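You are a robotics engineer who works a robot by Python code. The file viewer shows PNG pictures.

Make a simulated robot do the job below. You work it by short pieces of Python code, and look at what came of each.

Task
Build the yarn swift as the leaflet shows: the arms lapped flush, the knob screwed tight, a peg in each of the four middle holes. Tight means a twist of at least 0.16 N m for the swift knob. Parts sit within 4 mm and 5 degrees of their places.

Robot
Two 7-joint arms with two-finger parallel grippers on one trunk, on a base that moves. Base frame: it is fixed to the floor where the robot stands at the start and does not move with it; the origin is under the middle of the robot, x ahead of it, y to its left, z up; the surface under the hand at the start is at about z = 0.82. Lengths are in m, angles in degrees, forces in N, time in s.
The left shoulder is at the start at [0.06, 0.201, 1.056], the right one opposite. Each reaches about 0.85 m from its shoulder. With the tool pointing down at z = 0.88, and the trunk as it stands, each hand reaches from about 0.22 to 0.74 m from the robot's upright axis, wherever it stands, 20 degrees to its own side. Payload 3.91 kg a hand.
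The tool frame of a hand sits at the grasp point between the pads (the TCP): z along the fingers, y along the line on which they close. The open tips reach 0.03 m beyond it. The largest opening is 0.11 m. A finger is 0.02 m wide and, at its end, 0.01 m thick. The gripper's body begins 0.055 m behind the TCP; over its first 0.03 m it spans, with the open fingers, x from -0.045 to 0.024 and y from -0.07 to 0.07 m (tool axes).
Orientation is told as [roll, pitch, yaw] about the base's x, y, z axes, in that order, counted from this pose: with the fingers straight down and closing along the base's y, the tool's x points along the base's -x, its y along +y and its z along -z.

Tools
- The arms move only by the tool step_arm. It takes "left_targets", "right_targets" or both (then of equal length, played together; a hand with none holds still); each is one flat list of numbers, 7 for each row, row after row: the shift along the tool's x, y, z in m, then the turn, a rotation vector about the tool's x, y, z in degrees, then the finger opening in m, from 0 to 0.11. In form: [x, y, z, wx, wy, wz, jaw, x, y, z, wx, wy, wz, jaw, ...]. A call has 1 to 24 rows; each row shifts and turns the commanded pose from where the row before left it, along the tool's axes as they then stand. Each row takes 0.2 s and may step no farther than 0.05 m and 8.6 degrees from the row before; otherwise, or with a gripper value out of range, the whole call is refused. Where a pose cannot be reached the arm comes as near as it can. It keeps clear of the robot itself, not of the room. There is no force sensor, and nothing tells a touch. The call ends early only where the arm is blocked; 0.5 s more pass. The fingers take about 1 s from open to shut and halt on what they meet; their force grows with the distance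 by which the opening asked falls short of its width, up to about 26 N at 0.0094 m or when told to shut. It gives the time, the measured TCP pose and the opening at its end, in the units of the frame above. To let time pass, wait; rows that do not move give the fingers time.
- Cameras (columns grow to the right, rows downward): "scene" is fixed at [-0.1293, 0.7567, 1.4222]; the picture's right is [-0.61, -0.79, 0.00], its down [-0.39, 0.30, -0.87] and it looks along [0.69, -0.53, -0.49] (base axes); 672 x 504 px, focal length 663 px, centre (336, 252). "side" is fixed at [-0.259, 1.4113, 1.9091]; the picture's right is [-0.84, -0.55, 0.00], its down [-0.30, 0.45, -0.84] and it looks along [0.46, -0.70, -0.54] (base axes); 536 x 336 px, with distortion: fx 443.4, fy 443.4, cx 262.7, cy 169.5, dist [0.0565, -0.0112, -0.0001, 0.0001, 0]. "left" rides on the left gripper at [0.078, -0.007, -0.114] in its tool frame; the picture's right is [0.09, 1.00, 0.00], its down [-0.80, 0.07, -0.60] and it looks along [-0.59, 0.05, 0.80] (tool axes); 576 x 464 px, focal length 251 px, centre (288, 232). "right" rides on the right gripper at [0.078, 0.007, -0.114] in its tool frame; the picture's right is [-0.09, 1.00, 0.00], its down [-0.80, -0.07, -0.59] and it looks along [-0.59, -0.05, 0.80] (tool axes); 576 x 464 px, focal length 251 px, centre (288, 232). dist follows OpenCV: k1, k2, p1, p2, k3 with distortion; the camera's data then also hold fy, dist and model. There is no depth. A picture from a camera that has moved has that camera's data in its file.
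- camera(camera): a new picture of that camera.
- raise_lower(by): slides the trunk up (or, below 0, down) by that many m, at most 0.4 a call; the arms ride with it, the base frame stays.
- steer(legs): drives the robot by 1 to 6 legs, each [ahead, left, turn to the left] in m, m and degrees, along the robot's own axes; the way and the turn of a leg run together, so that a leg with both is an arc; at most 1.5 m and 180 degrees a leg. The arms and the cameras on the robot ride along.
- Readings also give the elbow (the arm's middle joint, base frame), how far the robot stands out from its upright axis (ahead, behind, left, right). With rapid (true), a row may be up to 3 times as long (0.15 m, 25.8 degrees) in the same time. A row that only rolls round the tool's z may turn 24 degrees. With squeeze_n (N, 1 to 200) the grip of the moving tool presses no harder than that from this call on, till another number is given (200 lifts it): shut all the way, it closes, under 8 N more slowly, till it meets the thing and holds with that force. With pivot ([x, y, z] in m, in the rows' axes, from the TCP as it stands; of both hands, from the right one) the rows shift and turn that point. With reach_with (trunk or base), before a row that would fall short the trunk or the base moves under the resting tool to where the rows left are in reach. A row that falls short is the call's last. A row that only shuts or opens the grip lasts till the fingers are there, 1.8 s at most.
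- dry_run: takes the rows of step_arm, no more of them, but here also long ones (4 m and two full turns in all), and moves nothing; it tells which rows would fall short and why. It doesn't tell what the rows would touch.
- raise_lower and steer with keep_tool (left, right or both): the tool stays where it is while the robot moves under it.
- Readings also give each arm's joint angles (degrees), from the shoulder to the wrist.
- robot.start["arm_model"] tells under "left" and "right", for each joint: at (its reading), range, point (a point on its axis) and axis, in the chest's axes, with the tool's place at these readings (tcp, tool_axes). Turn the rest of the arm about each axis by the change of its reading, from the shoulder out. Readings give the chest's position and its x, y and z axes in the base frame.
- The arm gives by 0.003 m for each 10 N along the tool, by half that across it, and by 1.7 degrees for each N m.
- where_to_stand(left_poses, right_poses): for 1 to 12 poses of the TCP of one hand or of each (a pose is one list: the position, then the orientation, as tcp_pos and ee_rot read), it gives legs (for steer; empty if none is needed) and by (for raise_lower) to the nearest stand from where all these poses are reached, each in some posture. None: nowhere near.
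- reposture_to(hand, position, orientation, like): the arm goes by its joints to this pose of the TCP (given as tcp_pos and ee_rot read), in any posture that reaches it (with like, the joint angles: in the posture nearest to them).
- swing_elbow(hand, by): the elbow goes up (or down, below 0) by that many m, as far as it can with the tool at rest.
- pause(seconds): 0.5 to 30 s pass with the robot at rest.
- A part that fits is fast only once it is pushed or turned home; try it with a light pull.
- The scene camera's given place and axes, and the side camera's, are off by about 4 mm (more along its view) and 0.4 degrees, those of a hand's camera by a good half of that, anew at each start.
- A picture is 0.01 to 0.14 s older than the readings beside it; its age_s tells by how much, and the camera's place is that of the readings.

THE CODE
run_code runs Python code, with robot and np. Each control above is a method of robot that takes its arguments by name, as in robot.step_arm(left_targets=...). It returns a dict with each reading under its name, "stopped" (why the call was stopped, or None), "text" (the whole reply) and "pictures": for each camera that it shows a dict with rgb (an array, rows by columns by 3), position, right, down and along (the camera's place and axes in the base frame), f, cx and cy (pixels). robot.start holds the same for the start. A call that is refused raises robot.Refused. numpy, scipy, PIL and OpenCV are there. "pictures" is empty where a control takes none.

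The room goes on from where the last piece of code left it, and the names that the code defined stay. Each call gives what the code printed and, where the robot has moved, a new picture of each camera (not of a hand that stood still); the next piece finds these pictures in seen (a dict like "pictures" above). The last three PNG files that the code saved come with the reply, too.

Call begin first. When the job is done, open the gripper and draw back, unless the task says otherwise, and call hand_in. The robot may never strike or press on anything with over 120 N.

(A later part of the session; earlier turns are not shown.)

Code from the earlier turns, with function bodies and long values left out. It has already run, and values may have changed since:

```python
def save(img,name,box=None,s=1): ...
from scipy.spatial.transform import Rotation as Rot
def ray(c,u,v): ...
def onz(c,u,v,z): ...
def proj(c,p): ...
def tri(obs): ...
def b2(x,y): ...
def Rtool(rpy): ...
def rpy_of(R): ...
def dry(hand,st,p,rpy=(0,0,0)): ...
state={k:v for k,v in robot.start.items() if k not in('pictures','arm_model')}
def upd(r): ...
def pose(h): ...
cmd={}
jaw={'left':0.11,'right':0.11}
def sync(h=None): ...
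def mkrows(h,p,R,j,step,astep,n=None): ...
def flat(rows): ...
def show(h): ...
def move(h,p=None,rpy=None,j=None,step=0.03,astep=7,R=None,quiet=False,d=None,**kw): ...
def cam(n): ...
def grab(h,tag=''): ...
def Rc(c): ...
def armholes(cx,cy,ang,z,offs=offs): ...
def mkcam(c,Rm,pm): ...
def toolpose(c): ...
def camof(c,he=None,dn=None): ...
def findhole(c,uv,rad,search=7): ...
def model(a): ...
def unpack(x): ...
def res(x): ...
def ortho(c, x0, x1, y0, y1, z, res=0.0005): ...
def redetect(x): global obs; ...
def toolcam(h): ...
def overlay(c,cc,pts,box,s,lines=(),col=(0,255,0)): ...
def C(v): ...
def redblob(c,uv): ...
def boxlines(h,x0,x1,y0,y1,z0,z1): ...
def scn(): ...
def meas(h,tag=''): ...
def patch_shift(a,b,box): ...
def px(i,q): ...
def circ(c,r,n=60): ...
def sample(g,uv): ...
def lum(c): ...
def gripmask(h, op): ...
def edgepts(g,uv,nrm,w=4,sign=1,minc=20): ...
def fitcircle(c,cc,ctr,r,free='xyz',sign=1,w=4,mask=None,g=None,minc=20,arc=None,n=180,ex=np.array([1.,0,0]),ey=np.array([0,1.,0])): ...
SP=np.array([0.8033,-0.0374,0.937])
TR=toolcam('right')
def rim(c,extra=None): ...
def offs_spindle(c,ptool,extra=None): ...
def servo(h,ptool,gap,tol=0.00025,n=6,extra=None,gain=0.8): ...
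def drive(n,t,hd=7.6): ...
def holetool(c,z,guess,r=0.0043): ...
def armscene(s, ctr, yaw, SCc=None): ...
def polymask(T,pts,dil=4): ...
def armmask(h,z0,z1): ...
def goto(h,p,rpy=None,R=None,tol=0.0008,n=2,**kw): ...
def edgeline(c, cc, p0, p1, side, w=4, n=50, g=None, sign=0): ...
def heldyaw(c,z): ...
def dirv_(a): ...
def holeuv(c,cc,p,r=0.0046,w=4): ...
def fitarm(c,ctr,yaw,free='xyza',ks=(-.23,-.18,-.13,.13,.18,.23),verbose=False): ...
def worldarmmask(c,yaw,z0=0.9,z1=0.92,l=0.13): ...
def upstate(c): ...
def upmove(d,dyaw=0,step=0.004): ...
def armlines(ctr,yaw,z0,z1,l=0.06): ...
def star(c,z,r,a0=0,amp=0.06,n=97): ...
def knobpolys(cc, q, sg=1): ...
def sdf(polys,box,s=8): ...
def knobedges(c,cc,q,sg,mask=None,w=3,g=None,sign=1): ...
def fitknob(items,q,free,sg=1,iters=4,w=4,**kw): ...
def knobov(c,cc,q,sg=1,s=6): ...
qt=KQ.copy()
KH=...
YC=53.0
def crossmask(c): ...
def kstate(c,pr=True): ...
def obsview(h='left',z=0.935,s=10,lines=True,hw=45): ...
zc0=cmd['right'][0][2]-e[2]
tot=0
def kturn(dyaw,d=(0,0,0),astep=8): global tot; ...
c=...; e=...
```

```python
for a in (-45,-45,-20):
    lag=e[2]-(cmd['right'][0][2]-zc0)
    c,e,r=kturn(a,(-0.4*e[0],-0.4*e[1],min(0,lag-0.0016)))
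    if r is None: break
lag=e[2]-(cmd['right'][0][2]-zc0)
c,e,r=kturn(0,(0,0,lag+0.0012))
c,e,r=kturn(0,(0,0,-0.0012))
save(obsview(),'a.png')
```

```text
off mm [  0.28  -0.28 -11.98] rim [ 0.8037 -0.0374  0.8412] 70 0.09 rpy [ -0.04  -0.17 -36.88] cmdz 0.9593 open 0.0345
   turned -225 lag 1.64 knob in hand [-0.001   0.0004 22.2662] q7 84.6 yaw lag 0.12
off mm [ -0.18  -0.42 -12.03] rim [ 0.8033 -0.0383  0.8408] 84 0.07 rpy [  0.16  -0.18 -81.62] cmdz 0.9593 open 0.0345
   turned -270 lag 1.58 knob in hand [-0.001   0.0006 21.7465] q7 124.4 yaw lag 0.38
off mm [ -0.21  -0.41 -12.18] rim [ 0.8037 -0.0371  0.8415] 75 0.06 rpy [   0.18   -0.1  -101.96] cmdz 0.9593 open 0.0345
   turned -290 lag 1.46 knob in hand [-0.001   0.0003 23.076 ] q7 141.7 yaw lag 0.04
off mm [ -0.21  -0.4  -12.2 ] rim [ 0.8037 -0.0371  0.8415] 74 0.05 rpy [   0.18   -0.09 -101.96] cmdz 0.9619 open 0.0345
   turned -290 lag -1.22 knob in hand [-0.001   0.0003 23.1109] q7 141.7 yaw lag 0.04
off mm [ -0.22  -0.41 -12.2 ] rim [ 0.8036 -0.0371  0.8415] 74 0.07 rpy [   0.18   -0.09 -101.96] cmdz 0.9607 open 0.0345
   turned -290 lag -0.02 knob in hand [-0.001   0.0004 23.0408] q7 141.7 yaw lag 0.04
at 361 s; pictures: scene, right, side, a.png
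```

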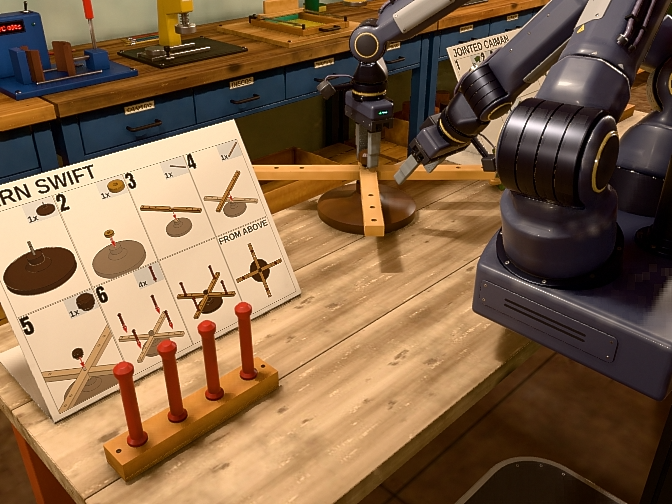

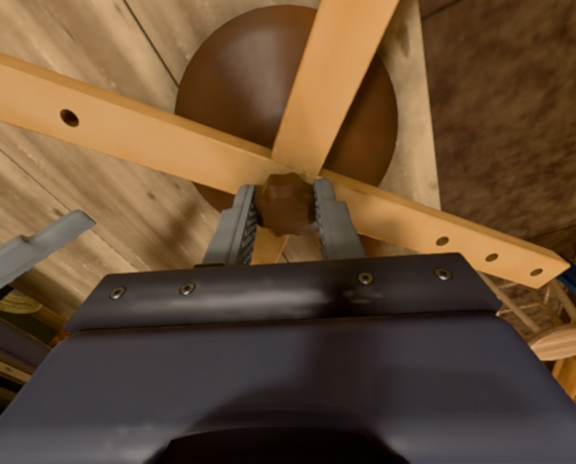

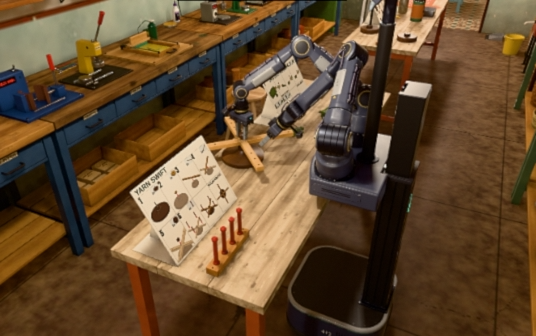

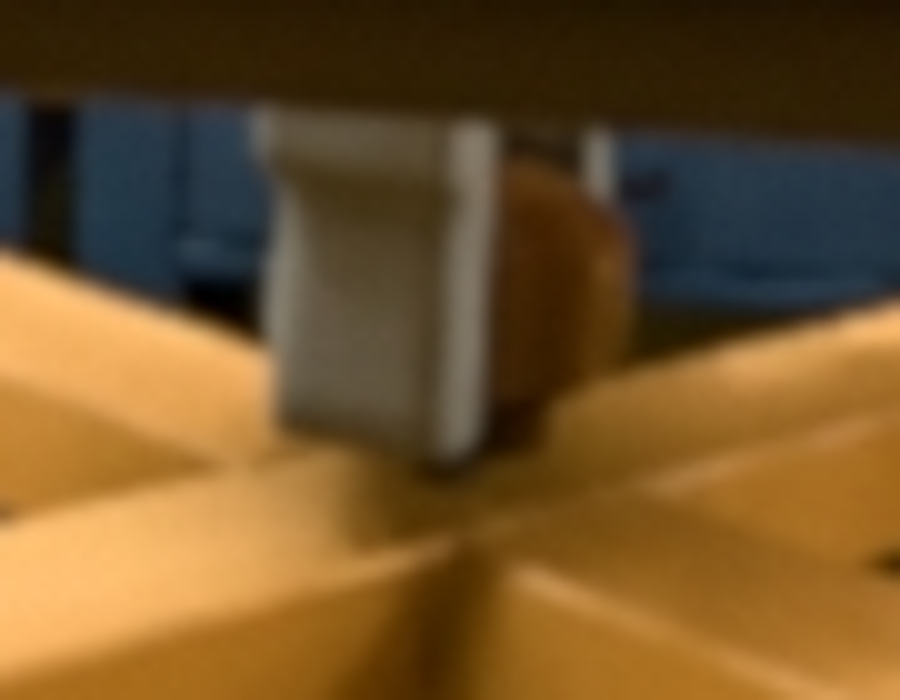

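```python
def crossyaw(h='left'):
    o=meas(h); cc=C(o); out=[]
    for ya,k in ((YC,-.13),(YC,-.18),(YC-90,-.13),(YC-90,-.18)):
        p=np.array([SP[0],SP[1],0.92])+k*dirv_(ya); uv=proj(cc,p); z=(p-cc['position'])@cc['along']
        f=findhole(o,uv,0.0038*250/z,search=14)
        if f is not None:
            oo,dd=ray(cc,*f[0]); q=onz(cc,*f[0],0.92)-SP; out.append((round(np.degrees(np.arctan2(-q[1],-q[0]))-(ya-YC),1),round(np.hypot(*q[:2]),4)))
    return [tuple(map(float,o)) for o in out]
def roll(h,a):
    n=int(np.ceil(abs(a)/22.0)); rows=[[0,0,0,0,0,-a/n,jaw[h]]]*n
    r=upd(robot.step_arm(**{h+'_targets':flat(rows)})); p,R=cmd[h]; cmd[h]=(p,R@Rot.from_euler('z',-a,degrees=True).as_matrix())
    if r['stopped']: print('STOPPED',r['stopped']); sync(h)
def regrip(back=315,sq=15):
    global c,e,KH,zc0
    zk=e[2]
    move('right',j=0.055,quiet=True); roll('right',back); KH=np.array([0,0.0003,0.0354])
    for i in range(4):
        upd(robot.pause(seconds=0.5)); c=meas('right'); e=kstate(c,False); d=e-[0,0,zk]
        Rm=c['tp'][1]; Rw=Rtool((0,0,rpy_of(Rm)[2])); dR=Rw@Rm.T
        if np.abs(d).max()<0.0005: break
        move('right',d=-0.8*d,R=Rot.from_rotvec(0.6*Rot.from_matrix(dR).as_rotvec()).as_matrix()@cmd['right'][1],quiet=True)
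    qk=fitknob([(c,TR,gripmask('right',c['open']))],qt,[0,1,3],sg=-1,iters=3)[0]; print('open: knob in hand',qk[[0,1,3]],'off',np.round(d*1000,2))
    move('right',j=0.0,squeeze_n=sq,quiet=True); upd(robot.pause(seconds=0.5)); c=meas('right'); e=kstate(c); zc0=cmd['right'][0][2]-e[2]
print(crossyaw())
regrip()
for a in (-105,-105,-105):
    lag=e[2]-(cmd['right'][0][2]-zc0)
    c,e,r=kturn(a,(-0.4*e[0],-0.4*e[1],lag-0.0004-0.0015*abs(a)/360))
    if r is None: break
print(crossyaw())
save(obsview(),'a.png')
```

```text
[(53.4, 0.1306), (53.4, 0.1807), (53.5, 0.1296), (53.4, 0.1797)]
open: knob in hand [ 0.0001  0.0007 21.7924] off [-0.29  0.16  0.05]
off mm [  0.27   0.23 -12.37] rim [ 0.8035 -0.0381  0.8415] 52 0.08 rpy [   0.19    0.19 -147.02] cmdz 0.9601 open 0.0348
off mm [  0.31  -0.16 -12.83] rim [ 0.803  -0.0374  0.8416] 40 0.11 rpy [ -0.23   0.08 108.3 ] cmdz 0.9593 open 0.0348
   turned -395 lag 0.38 knob in hand [-0.0001  0.0007 19.8985] q7 -49.2 yaw lag 0.3
off mm [ -0.06  -0.1  -13.29] rim [ 0.8038 -0.0371  0.8412] 53 0.06 rpy [-0.2  -0.34  3.37] cmdz 0.9588 open 0.0348
   turned -500 lag 0.37 knob in hand [-0.0004  0.0003 21.9588] q7 48.5 yaw lag 0.37
off mm [ -0.     0.15 -13.51] rim [ 0.8029 -0.0383  0.842 ] 70 0.07 rpy [   0.06   -0.   -101.84] cmdz 0.9584 open 0.0348
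   turned -605 lag 0.62 knob in hand [-0.0004  0.0003 22.5063] q7 141.4 yaw lag 0.16
[(53.5, 0.1306), (53.4, 0.1808), (53.5, 0.1296), (53.4, 0.1798)]
at 380 s; pictures: scene, side, a.png
```

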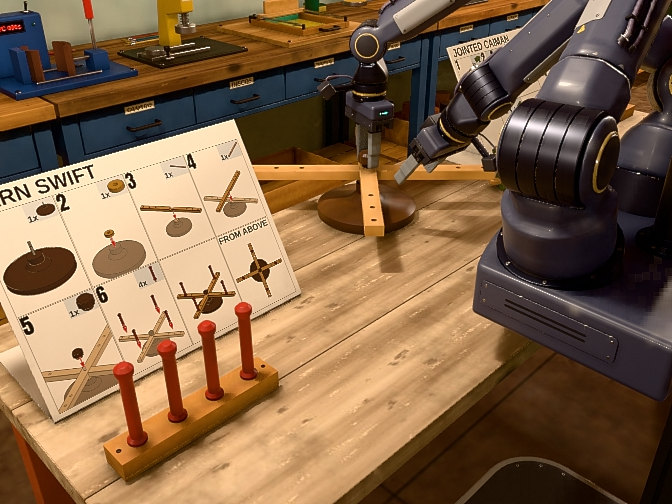

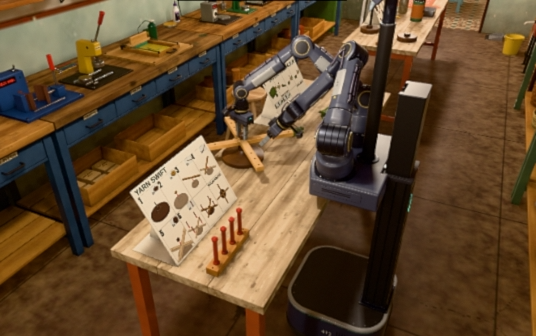

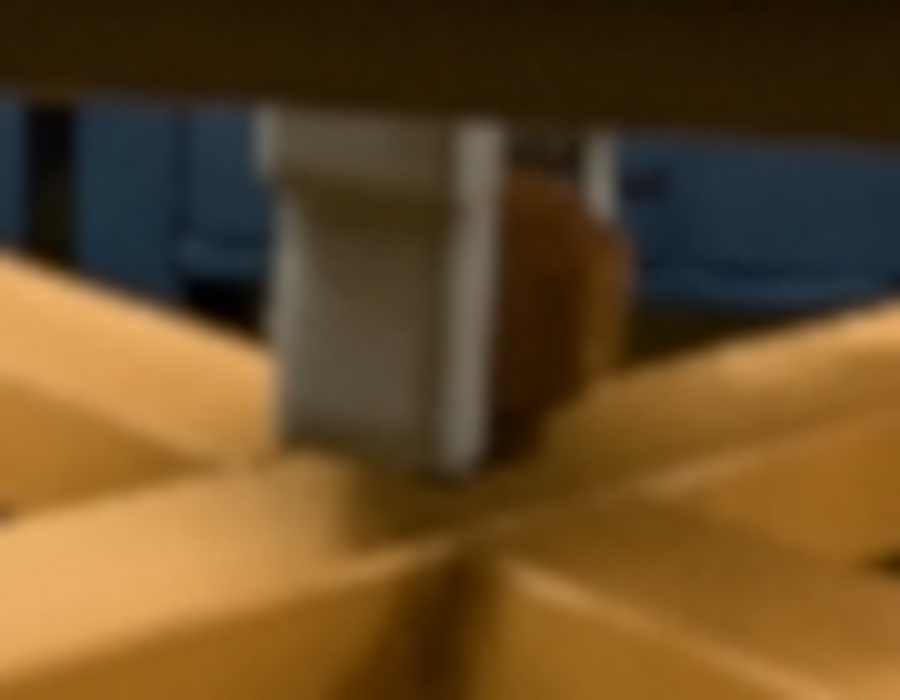

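```python
stop=False
for s_ in range(2):
    regrip()
    for a in (-105,-105,-52.5,-52.5):
        lag=e[2]-(cmd['right'][0][2]-zc0)
        c,e,r=kturn(a,(-0.4*e[0],-0.4*e[1],lag-0.0004-0.0015*abs(a)/360))
        cy=crossyaw(); print('   cross',cy)
        if r is None or not cy or abs(np.median([k[0] for k in cy])-53.4)>1 or state['right_opening']>0.0356: stop=True; break
    if stop: break
save(obsview(),'a.png')
```

```text
open: knob in hand [-0.0002  0.0003 21.7606] off [-0.02 -0.05  0.07]
off mm [  0.52   0.49 -12.79] rim [ 0.8023 -0.038   0.8415] 51 0.08 rpy [   0.05    0.22 -146.87] cmdz 0.9585 open 0.0349
off mm [  0.38  -0.42 -13.22] rim [ 0.8031 -0.0381  0.8417] 38 0.08 rpy [  0.02   0.07 108.07] cmdz 0.9577 open 0.0349
   turned -710 lag 0.41 knob in hand [-0.0002  0.0006 19.1609] q7 -49.0 yaw lag 0.07
   cross [(53.5, 0.1306), (53.4, 0.1808), (53.5, 0.1297), (53.4, 0.1798)]
off mm [ -0.75  -0.1  -14.01] rim [ 0.8039 -0.0372  0.8413] 54 0.08 rpy [ 0.   -0.15  3.21] cmdz 0.9573 open 0.0349
   turned -815 lag 0.04 knob in hand [-0.0008  0.0004 22.4167] q7 48.6 yaw lag 0.21
   cross [(53.4, 0.1306), (53.3, 0.1808), (53.6, 0.1296), (53.4, 0.1797)]
off mm [ -0.21   0.45 -14.01] rim [ 0.8039 -0.0376  0.8411] 70 0.07 rpy [ -0.06  -0.02 -49.36] cmdz 0.9567 open 0.0349
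   turned -867.5 lag 0.62 knob in hand [-0.0007  0.0003 21.5571] q7 95.6 yaw lag 0.14
   cross [(53.4, 0.1307), (53.4, 0.1808), (53.5, 0.1296), (53.4, 0.1797)]
off mm [  0.02   0.44 -14.42] rim [ 0.8033 -0.0377  0.8413] 70 0.07 rpy [  -0.16   -0.2  -101.75] cmdz 0.9567 open 0.0349
   turned -920.0 lag 0.21 knob in hand [-0.0006  0.0003 22.8121] q7 142.2 yaw lag 0.25
   cross [(53.4, 0.1306), (53.3, 0.1808), (53.5, 0.1296), (53.4, 0.1797)]
open: knob in hand [-0.0002  0.0002 21.8263] off [ 0.33 -0.1   0.28]
off mm [  0.01   0.18 -13.9 ] rim [ 0.8035 -0.0377  0.8409] 50 0.09 rpy [  -0.14   -0.21 -146.79] cmdz 0.9583 open 0.035
off mm [  0.22  -0.13 -14.32] rim [ 0.8032 -0.0371  0.8411] 40 0.09 rpy [ -0.1   -0.32 107.92] cmdz 0.9575 open 0.035
   turned -1025.0 lag 0.41 knob in hand [ 0.      0.0005 21.6195] q7 -49.1 yaw lag -0.08
   cross [(53.4, 0.1306), (53.4, 0.1807), (53.5, 0.1296), (53.4, 0.1797)]
off mm [ -0.16  -0.09 -14.75] rim [ 0.804  -0.0369  0.8416] 54 0.08 rpy [-0.06 -0.2   3.19] cmdz 0.9571 open 0.035
   turned -1130.0 lag 0.41 knob in hand [-0.0002  0.0004 22.3942] q7 48.8 yaw lag 0.18
   cross [(53.4, 0.1304), (53.4, 0.1807), (53.5, 0.1296), (53.3, 0.1797)]
off mm [  0.02   0.04 -14.81] rim [ 0.804  -0.0382  0.8406] 67 0.07 rpy [  0.04  -0.35 -49.37] cmdz 0.9569 open 0.035
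   turned -1182.5 lag 0.56 knob in hand [-0.0002  0.0003 21.6939] q7 96.3 yaw lag 0.13
   cross [(53.4, 0.1305), (53.4, 0.1807), (53.5, 0.1296), (53.4, 0.1797)]
off mm [ -0.02   0.17 -15.12] rim [ 0.8037 -0.0372  0.8405] 70 0.06 rpy [  -0.01   -0.2  -101.75] cmdz 0.9568 open 0.035
   turned -1235.0 lag 0.3 knob in hand [-0.0002  0.0003 22.3078] q7 141.9 yaw lag 0.25
   cross [(53.4, 0.1305), (53.4, 0.1807), (53.5, 0.1296), (53.4, 0.1797)]
at 420 s; pictures: scene, side, a.png
```

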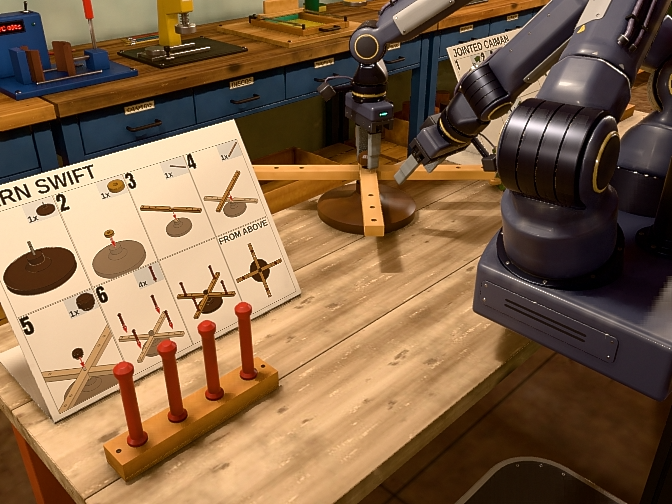

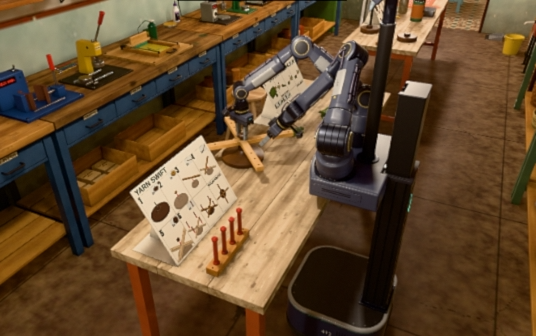

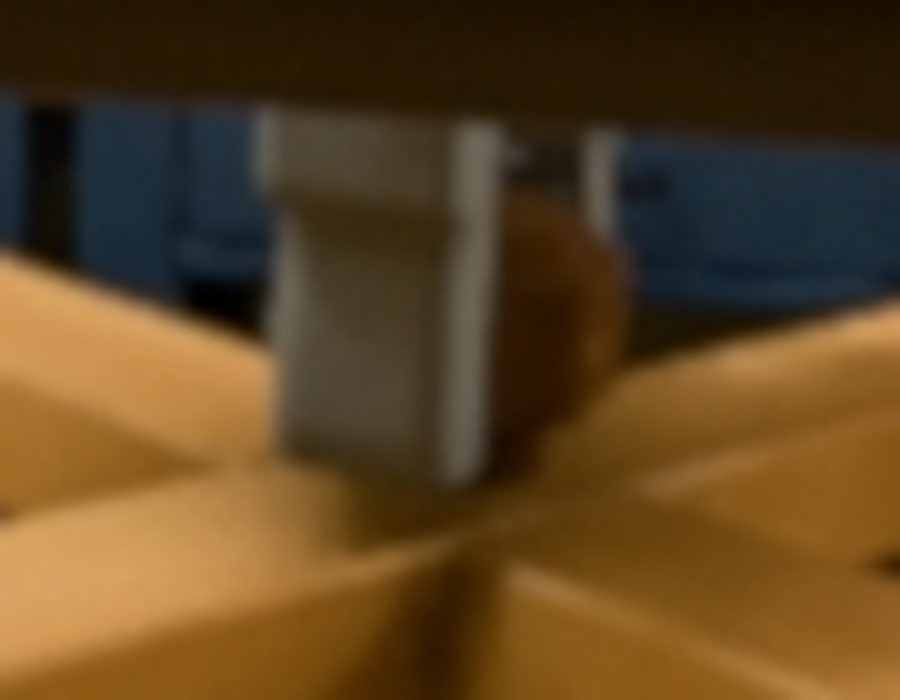

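```python
regrip()
o0=meas('left'); ims=[obsview(s=6)]
stop=False
for i in range(12):
    lag=e[2]-(cmd['right'][0][2]-zc0)
    c,e,r=kturn(-26.25,(-0.4*e[0],-0.4*e[1],0.5*(lag-0.0004)-0.0001),astep=6)
    cy=crossyaw(); print('   cross',cy)
    if r is None or not cy or abs(np.median([k[0] for k in cy])-53.4)>0.7 or state['right_opening']>0.0356: stop=True; break
ims.append(obsview(s=6)); save(np.hstack(ims),'a.png')
```

```text
open: knob in hand [ 0.0003  0.0004 22.0913] off [-0.15 -0.01  0.16]
off mm [  0.26   0.35 -14.78] rim [ 0.8034 -0.0383  0.8404] 49 0.09 rpy [  -0.08    0.21 -146.62] cmdz 0.9569 open 0.035
off mm [  0.4    0.05 -14.85] rim [ 0.8035 -0.0377  0.8413] 46 0.07 rpy [  -0.22    0.22 -172.82] cmdz 0.9566 open 0.035
   turned -1261.25 lag 0.23 knob in hand [-0.0001  0.0003 21.9483] q7 -124.7 yaw lag 0.43
   cross [(53.4, 0.1306), (53.4, 0.1808), (53.5, 0.1295), (53.4, 0.1797)]
off mm [  0.39  -0.09 -14.8 ] rim [ 0.8029 -0.0381  0.8408] 38 0.11 rpy [ -0.22   0.16 160.66] cmdz 0.9564 open 0.035
   turned -1287.5 lag 0.47 knob in hand [-0.0001  0.0004 22.2327] q7 -99.0 yaw lag 0.16
   cross [(53.5, 0.1306), (53.4, 0.1808), (53.5, 0.1295), (53.4, 0.1797)]
off mm [  0.32  -0.11 -14.99] rim [ 0.8026 -0.038   0.8411] 35 0.08 rpy [ -0.28   0.11 134.57] cmdz 0.9564 open 0.035
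   turned -1313.75 lag 0.34 knob in hand [-0.0001  0.0004 22.3132] q7 -74.1 yaw lag 0.32
   cross [(53.5, 0.1306), (53.4, 0.1808), (53.5, 0.1295), (53.4, 0.1796)]
off mm [  0.3   -0.29 -15.14] rim [ 0.8035 -0.038   0.8409] 40 0.09 rpy [ -0.13   0.11 108.07] cmdz 0.9563 open 0.035
   turned -1340.0 lag 0.32 knob in hand [-0.0001  0.0005 22.1786] q7 -48.7 yaw lag 0.07
   cross [(53.4, 0.1307), (53.4, 0.1808), (53.5, 0.1296), (53.4, 0.1797)]
off mm [ -0.08  -0.01 -15.08] rim [ 0.8034 -0.0376  0.8406] 34 0.07 rpy [-0.18  0.19 82.02] cmdz 0.9561 open 0.035
   turned -1366.25 lag 0.52 knob in hand [-0.0001  0.0004 22.6877] q7 -24.1 yaw lag 0.27
   cross [(53.5, 0.1306), (53.4, 0.1807), (53.5, 0.1296), (53.4, 0.1797)]
off mm [ -0.19  -0.14 -15.15] rim [ 0.8041 -0.0377  0.841 ] 33 0.08 rpy [-0.12  0.14 55.52] cmdz 0.9561 open 0.035
   turned -1392.5 lag 0.49 knob in hand [-0.      0.0004 22.2554] q7 1.1 yaw lag 0.02
   cross [(53.4, 0.1306), (53.4, 0.1807), (53.5, 0.1296), (53.4, 0.1797)]
off mm [ -0.26  -0.25 -15.37] rim [ 0.804  -0.0376  0.8412] 40 0.09 rpy [ 0.15 -0.02 29.46] cmdz 0.956 open 0.035
   turned -1418.75 lag 0.32 knob in hand [-0.0001  0.0005 21.6008] q7 24.8 yaw lag 0.21
   cross [(53.5, 0.1307), (53.4, 0.1808), (53.5, 0.1295), (53.4, 0.1796)]
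off mm [  0.49   0.03 -15.63] rim [ 0.8044 -0.0373  0.8423] 50 0.07 rpy [-0.13 -0.33  3.62] cmdz 0.9559 open 0.0355
   turned -1445.0 lag 0.2 knob in hand [ 0.0005  0.0004 18.0948] q7 49.4 yaw lag 0.62
   cross [(53.4, 0.1305), (53.4, 0.1807), (53.4, 0.1295), (53.3, 0.1797)]
off mm [ -0.7    0.05 -15.57] rim [ 0.8033 -0.0382  0.8405] 65 0.07 rpy [  0.13  -0.11 -23.13] cmdz 0.9557 open 0.0371
   turned -1471.25 lag 0.47 knob in hand [-0.0001 -0.0001 32.312 ] q7 73.1 yaw lag 0.12
   cross [(53.5, 0.1306), (53.4, 0.1808), (53.5, 0.1295), (53.4, 0.1797)]
at 445 s; pictures: scene, right, side, a.png
```

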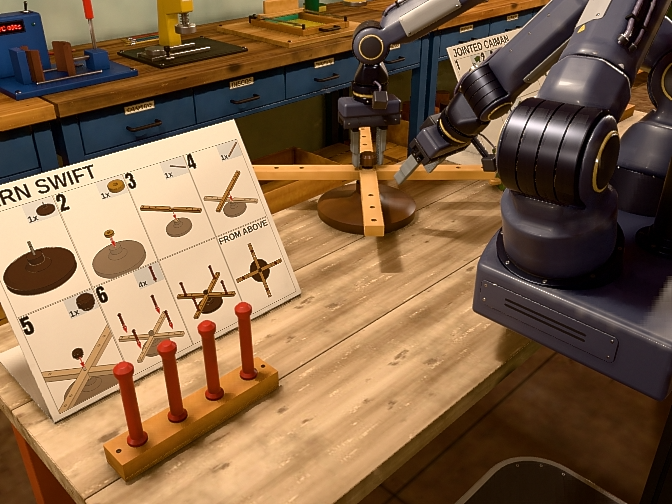

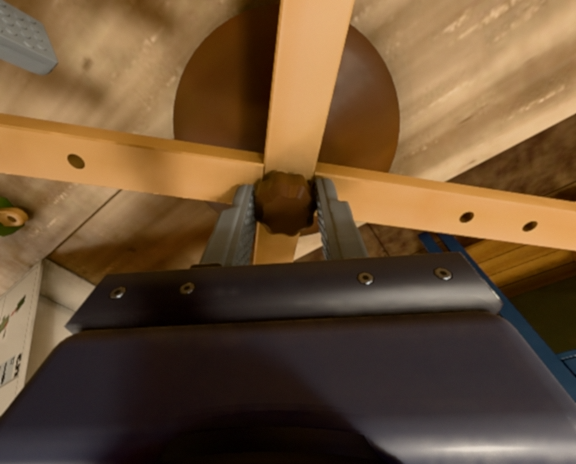

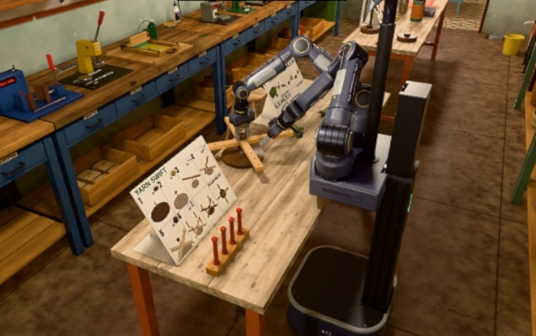

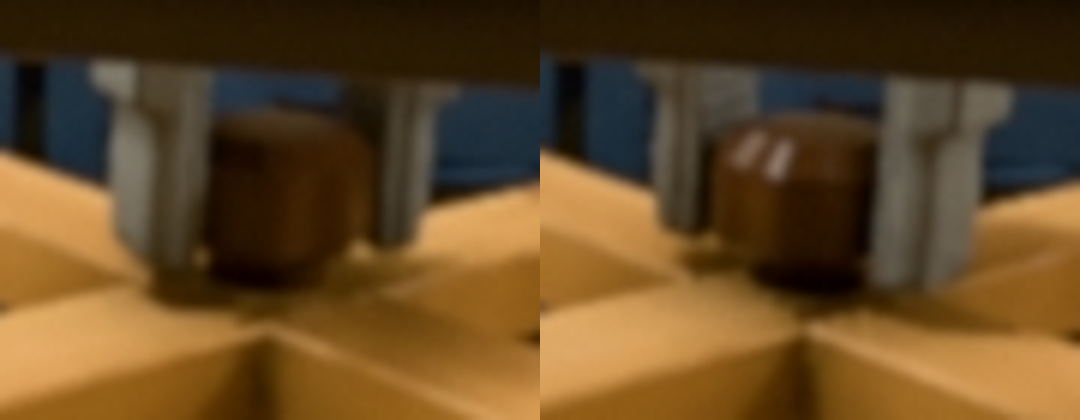

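```python
def knobabs(c,z0=None):
    best=None; q0=qt.copy()
    for ph in (0,11,22.5,34):
        q0[:4]=0,0.0003,(c['tp'][0][2]-0.92) if z0 is None else z0,ph
        try: r_=fitknob([(c,TR,gripmask('right',c['open']))],q0,[0,1,3],sg=-1,iters=4)
        except Exception: continue
        if best is None or r_[2]<best[2]: best=r_
    return best
b=knobabs(c); print(b[0][:4],b[1:],'abs',(rpy_of(c['tp'][1])[2]-b[0][3])%45)
ims=[knobov(c,TR,b[0],-1,8)]
move('right',j=0.06); upd(robot.pause(seconds=0.5)); c=meas('right'); e=kstate(c)
b=knobabs(c); print(b[0][:4],b[1:],'abs',(rpy_of(c['tp'][1])[2]-b[0][3])%45); ims.append(knobov(c,TR,b[0],-1,8))
print('expected abs at 1418.75:',(29.46-22.2)%45,' at 1445 step:',(3.62-18.1)%45)
save(np.hstack(ims),'a.png')
save(obsview(s=12),'b.png')
```

```text
[-0.001   0.0001  0.0364 -8.7855] (69, np.float32(0.36221263)) abs 30.655987205495933
right t=446.0 p=[ 0.8021 -0.0383  0.9569] rpy=[0.1, 0.0, -23.1] open=0.0597 err_mm=[0.3 0.6 1.2] rerr=[ 0.1  -0.01  0.15] q=[-12.7, 61.4, 13.6, 72.7, -36.4, 59.7, 73.0]
off mm [ -0.05  -0.26 -15.34] rim [ 0.8031 -0.0382  0.841 ] 69 0.06 rpy [  0.05  -0.   -23.12] cmdz 0.9557 open 0.0597
[-0.0007  0.0006  0.037  35.373 ] (111, np.float32(0.41749698)) abs 31.511541120818663
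expected abs at 1418.75: 7.260000000000002  at 1445 step: 30.52
at 447 s; pictures: scene, right, side, a.png, b.png
```

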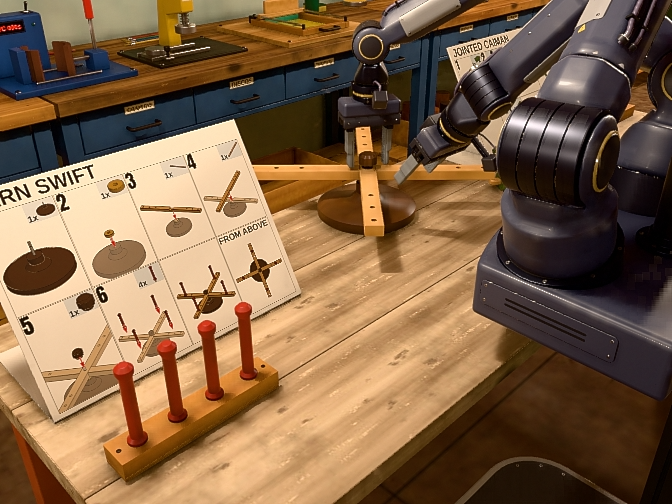

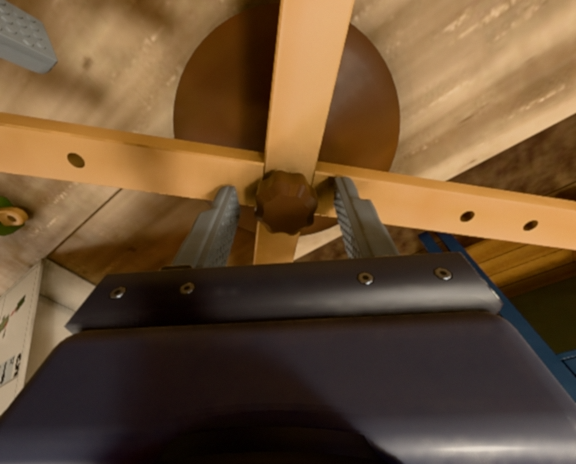

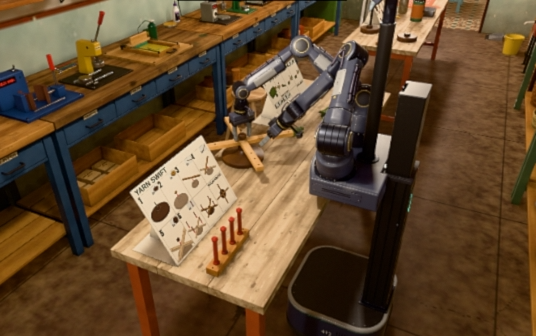

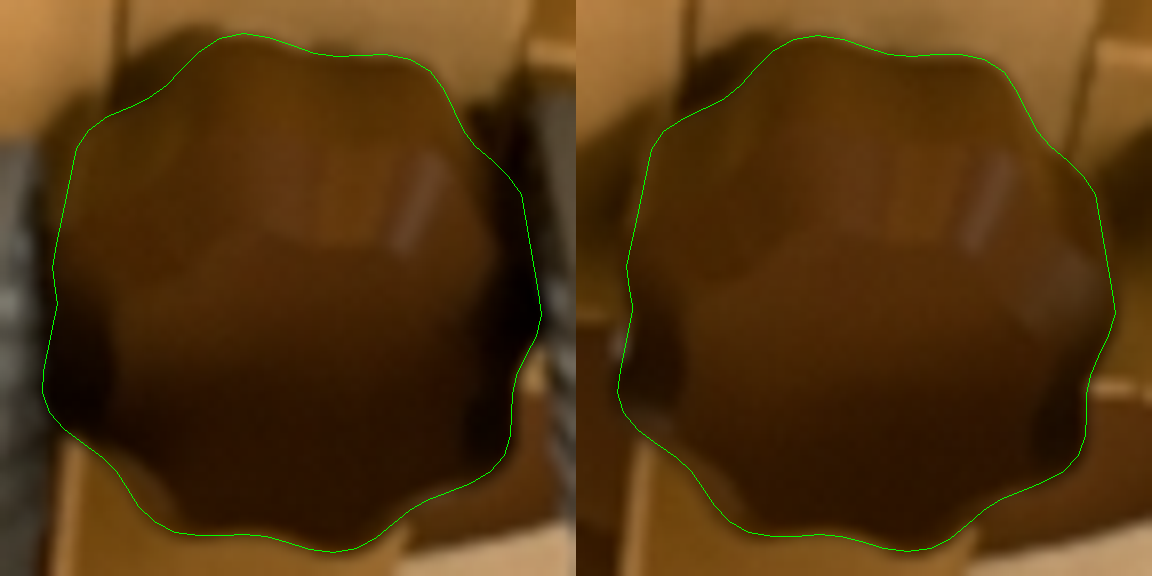

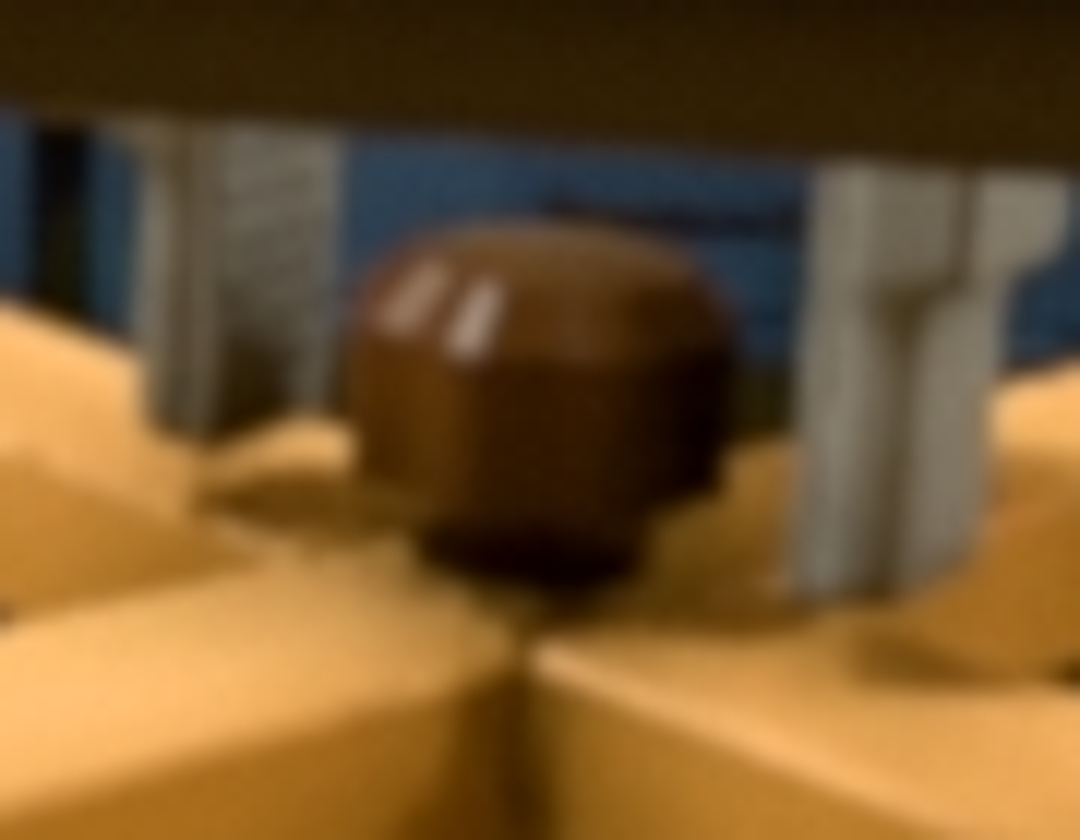

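```python
def trueyaw(c):
    lo=fitarm(c,[SP[0],SP[1],0.92],53.4,ks=(-.13,.13,.18)); return rpy_of(c['tp'][1])[2]-(lo[1]-53.4)
def cyaw(): return rpy_of(cmd['right'][1])[2]
def sweep(n=12,st=0.6):
    out=[]
    for i in range(n):
        roll('right',-st); upd(robot.pause(seconds=0.5)); c=meas('right'); out.append((cyaw(),trueyaw(c)-cyaw(),state['right_opening']*1000))
    return np.array(out),c
move('right',d=(-0.8*e[0],-0.8*e[1],-0.001),quiet=True)
roll('right',-31-cyaw()); roll('right',-36.9-cyaw())
A,c=sweep()
roll('right',-31-cyaw()); roll('right',-36.9-cyaw())
move('right',j=0.0,squeeze_n=15,quiet=True); upd(robot.pause(seconds=0.5)); c=meas('right'); print('closed',trueyaw(c)-cyaw(),state['right_opening'])
B,c=sweep()
print(np.round(np.hstack([A[:,:2],B[:,1:]]),2)); print('mean lag open',A[:,1].mean(),'gripping (last 8)',B[4:,1].mean())
b=knobabs(c); print(b[0][:4],'abs',(trueyaw(c)-b[0][3])%45,crossyaw())
```

```text
closed 0.43399778470023875 0.0348
[[-37.5    0.59   0.88  34.8 ]
 [-38.1    0.67   1.    34.8 ]
 [-38.7    0.77   1.27  34.8 ]
 [-39.3    0.56   1.23  34.8 ]
 [-39.9    0.65   1.24  35.1 ]
 [-40.5    0.7    1.31  35.3 ]
 [-41.1    0.82   1.18  35.5 ]
 [-41.7    0.64   1.38  35.2 ]
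 [-42.3    0.74   1.6   35.2 ]
 [-42.9    0.5    1.21  35.8 ]
 [-43.5    0.6    1.28  35.9 ]
 [-44.1    0.69   1.33  36.  ]]
mean lag open 0.6596812905853208 gripping (last 8) 1.3155837674745348
[-0.0015  0.0006  0.036  16.2549] abs 30.97652685300141 [(53.3, 0.1307), (53.3, 0.1808), (53.4, 0.1295), (53.4, 0.1797)]
at 475 s; pictures: scene, right, side
```

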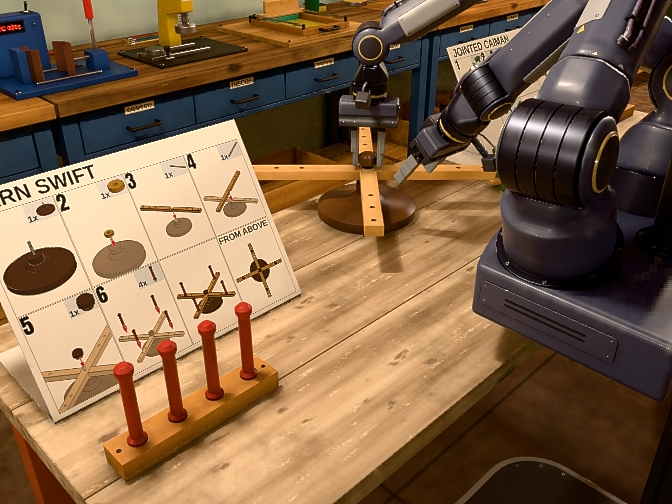

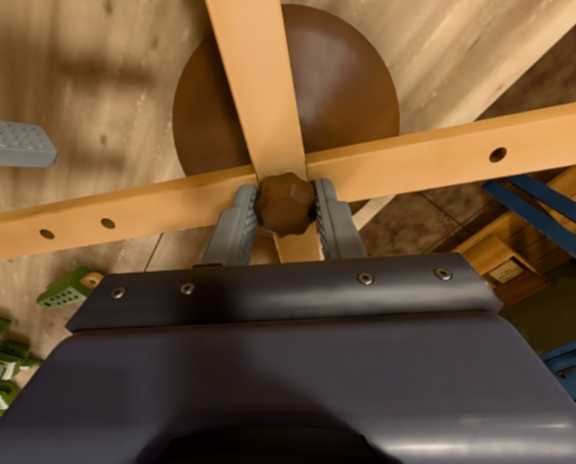

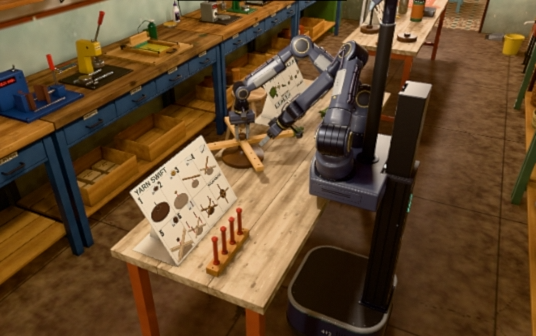

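```python
move('right',j=0.06); move('right',d=(0,0,0.08),step=0.015)
move('right',(0.78,-0.10,1.07),(0,0,10)); move('right',(0.58,-0.36,1.12),(0,0,0))
move('left',(0.63,0.0,1.06),(0,-15,0),step=0.02); move('left',(0.56,0.16,1.10),(0,0,8))
PG=np.array([[0.4795,0.4308],[0.4728,0.485],[0.4660,0.5395],[0.4590,0.594]])
print(dry('left',state,(PG[0,0],PG[0,1],1.06),(0,0,8))['text'],dry('left',state,(PG[3,0],PG[3,1],1.0),(0,0,8))['text'])
move('left',(PG[1,0],PG[1,1],1.08),(0,0,8)); upd(robot.pause(seconds=0.5)); pv=[meas('left','pegs')]
```

```text
right t=476.4 p=[ 0.8021 -0.0372  0.9548] rpy=[0.2, 0.0, -44.0] open=0.0598 err_mm=[0.3 1.5 0.1] rerr=[ 0.15 -0.11  0.1 ] q=[-15.3, 60.8, 8.9, 73.0, -31.9, 58.0, 91.6]
right t=478.1 p=[ 0.8026 -0.037   1.035 ] rpy=[0.2, 0.0, -44.0] open=0.0598 err_mm=[0.8 1.7 0.3] rerr=[ 0.15 -0.11  0.1 ] q=[-16.8, 54.2, 11.7, 70.2, -30.1, 67.9, 90.2]
right t=480.2 p=[ 0.7797 -0.1004  1.0705] rpy=[0.0, -0.7, 10.4] open=0.0598 err_mm=[-0.3 -0.4  0.5] rerr=[ 0.12 -0.69  0.4 ] q=[-5.3, 43.9, 23.6, 81.7, -37.3, 70.0, 38.2]
right t=483.1 p=[ 0.5809 -0.3603  1.1207] rpy=[0.2, -0.4, 0.4] open=0.0598 err_mm=[ 0.9 -0.3  0.7] rerr=[ 0.2 -0.4  0.4] q=[22.3, -9.8, 11.9, 123.6, -19.6, 63.2, 5.1]
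left t=484.8 p=[ 0.629  -0.0019  1.0594] rpy=[-0.1, -15.4, -0.1] open=0.0694 err_mm=[-1.  -1.9 -0.6] rerr=[-0.1  -0.4  -0.13] q=[-40.0, 24.5, -7.5, 119.6, -34.1, 37.6, 50.5]
left t=486.4 p=[0.5582 0.1601 1.0997] rpy=[-0.5, 0.1, 7.9] open=0.0694 err_mm=[-1.8  0.1 -0.3] rerr=[-0.51  0.03 -0.1 ] q=[-21.0, 4.1, -12.8, 121.5, -21.7, 59.2, 20.5]
every row is in reach every row is in reach
left t=489.8 p=[0.4724 0.4836 1.0775] rpy=[-0.3, 0.1, 7.8] open=0.0694 err_mm=[-0.4 -1.4 -2.5] rerr=[-0.31  0.06 -0.2 ] q=[17.3, 12.5, -38.9, 95.4, -4.1, 58.6, -52.5]
at 490 s; pictures: scene, right, left, side
```

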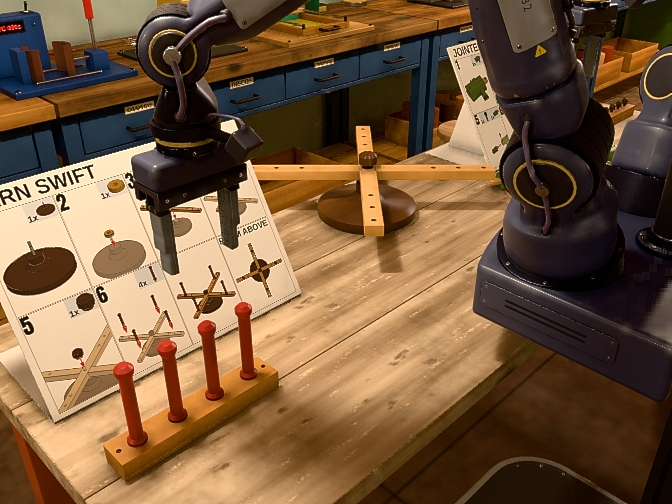

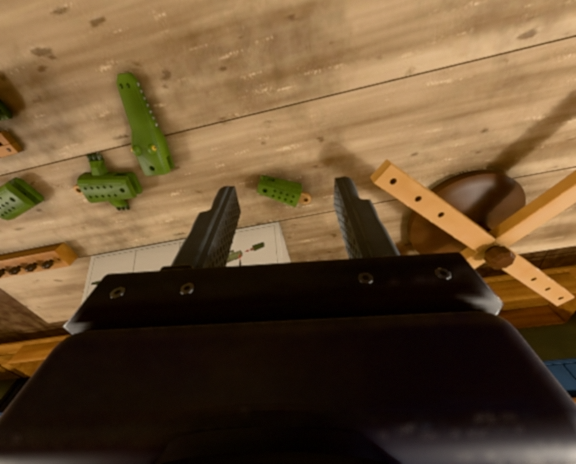

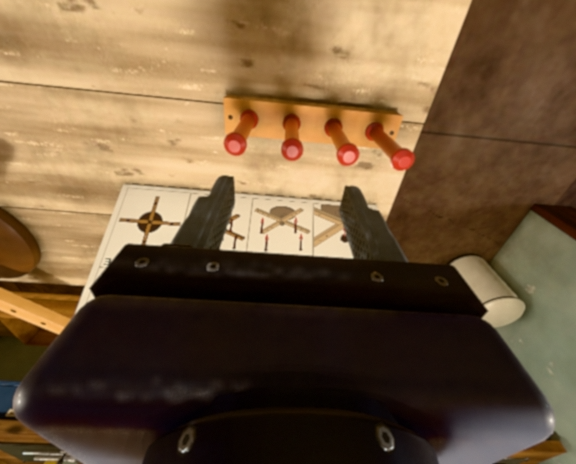

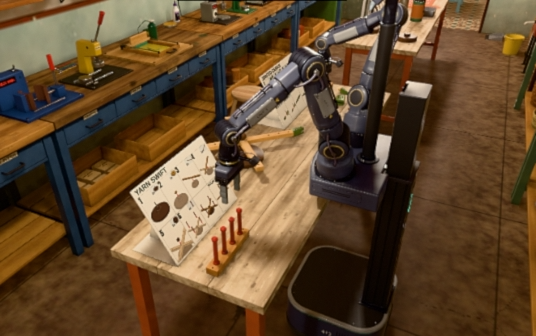

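```python
for p,rpy in [((PG[1,0],PG[1,1],1.02),(0,0,98)),((PG[1,0],PG[1,1]+0.02,1.015),(0,0,8)),((PG[1,0]-0.03,PG[1,1]+0.02,1.01),(0,-20,20)),((PG[1,0]-0.055,PG[1,1]-0.01,0.985),(0,-30,25))]:
    move('left',p,rpy,j=0.11,step=0.02); upd(robot.pause(seconds=0.5)); pv.append(meas('left','pegs'))
save(pv[-1]['rgb'][::-1,::-1],'a.png',(130,200,450,420),4)
save(np.hstack([v['rgb'][60:270,150:450] for v in pv[1:4]]),'b.png',s=2)
save(scn()['rgb'],'c.png',(90,290,290,490),6)
```

```text
left t=493.3 p=[0.4737 0.4831 1.0184] rpy=[0.1, 0.3, 98.2] open=0.1094 err_mm=[ 0.9 -1.9 -1.6] rerr=[-0.31  0.06  0.2 ] q=[9.4, 24.2, -55.6, 99.0, 12.8, 49.7, 24.4]
left t=496.8 p=[0.4737 0.5024 1.0115] rpy=[-0.2, 0.0, 7.8] open=0.1094 err_mm=[ 0.9 -2.6 -3.5] rerr=[-0.2  -0.03 -0.2 ] q=[28.5, 21.2, -32.3, 95.2, 0.7, 49.6, -57.5]
left t=498.6 p=[0.4429 0.5032 1.008 ] rpy=[-0.2, -19.8, 20.2] open=0.1094 err_mm=[ 0.1 -1.8 -2. ] rerr=[-0.25  0.12  0.13] q=[45.3, 13.0, -24.4, 108.2, 27.4, 33.1, -78.1]
left t=500.0 p=[0.4165 0.4729 0.983 ] rpy=[-0.3, -30.1, 25.1] open=0.1094 err_mm=[-1.3 -2.1 -2. ] rerr=[-0.19 -0.2  -0.05] q=[62.5, 11.5, -13.8, 121.1, 64.4, 26.1, -117.3]
at 501 s; pictures: scene, left, side, a.png, b.png, c.png
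```

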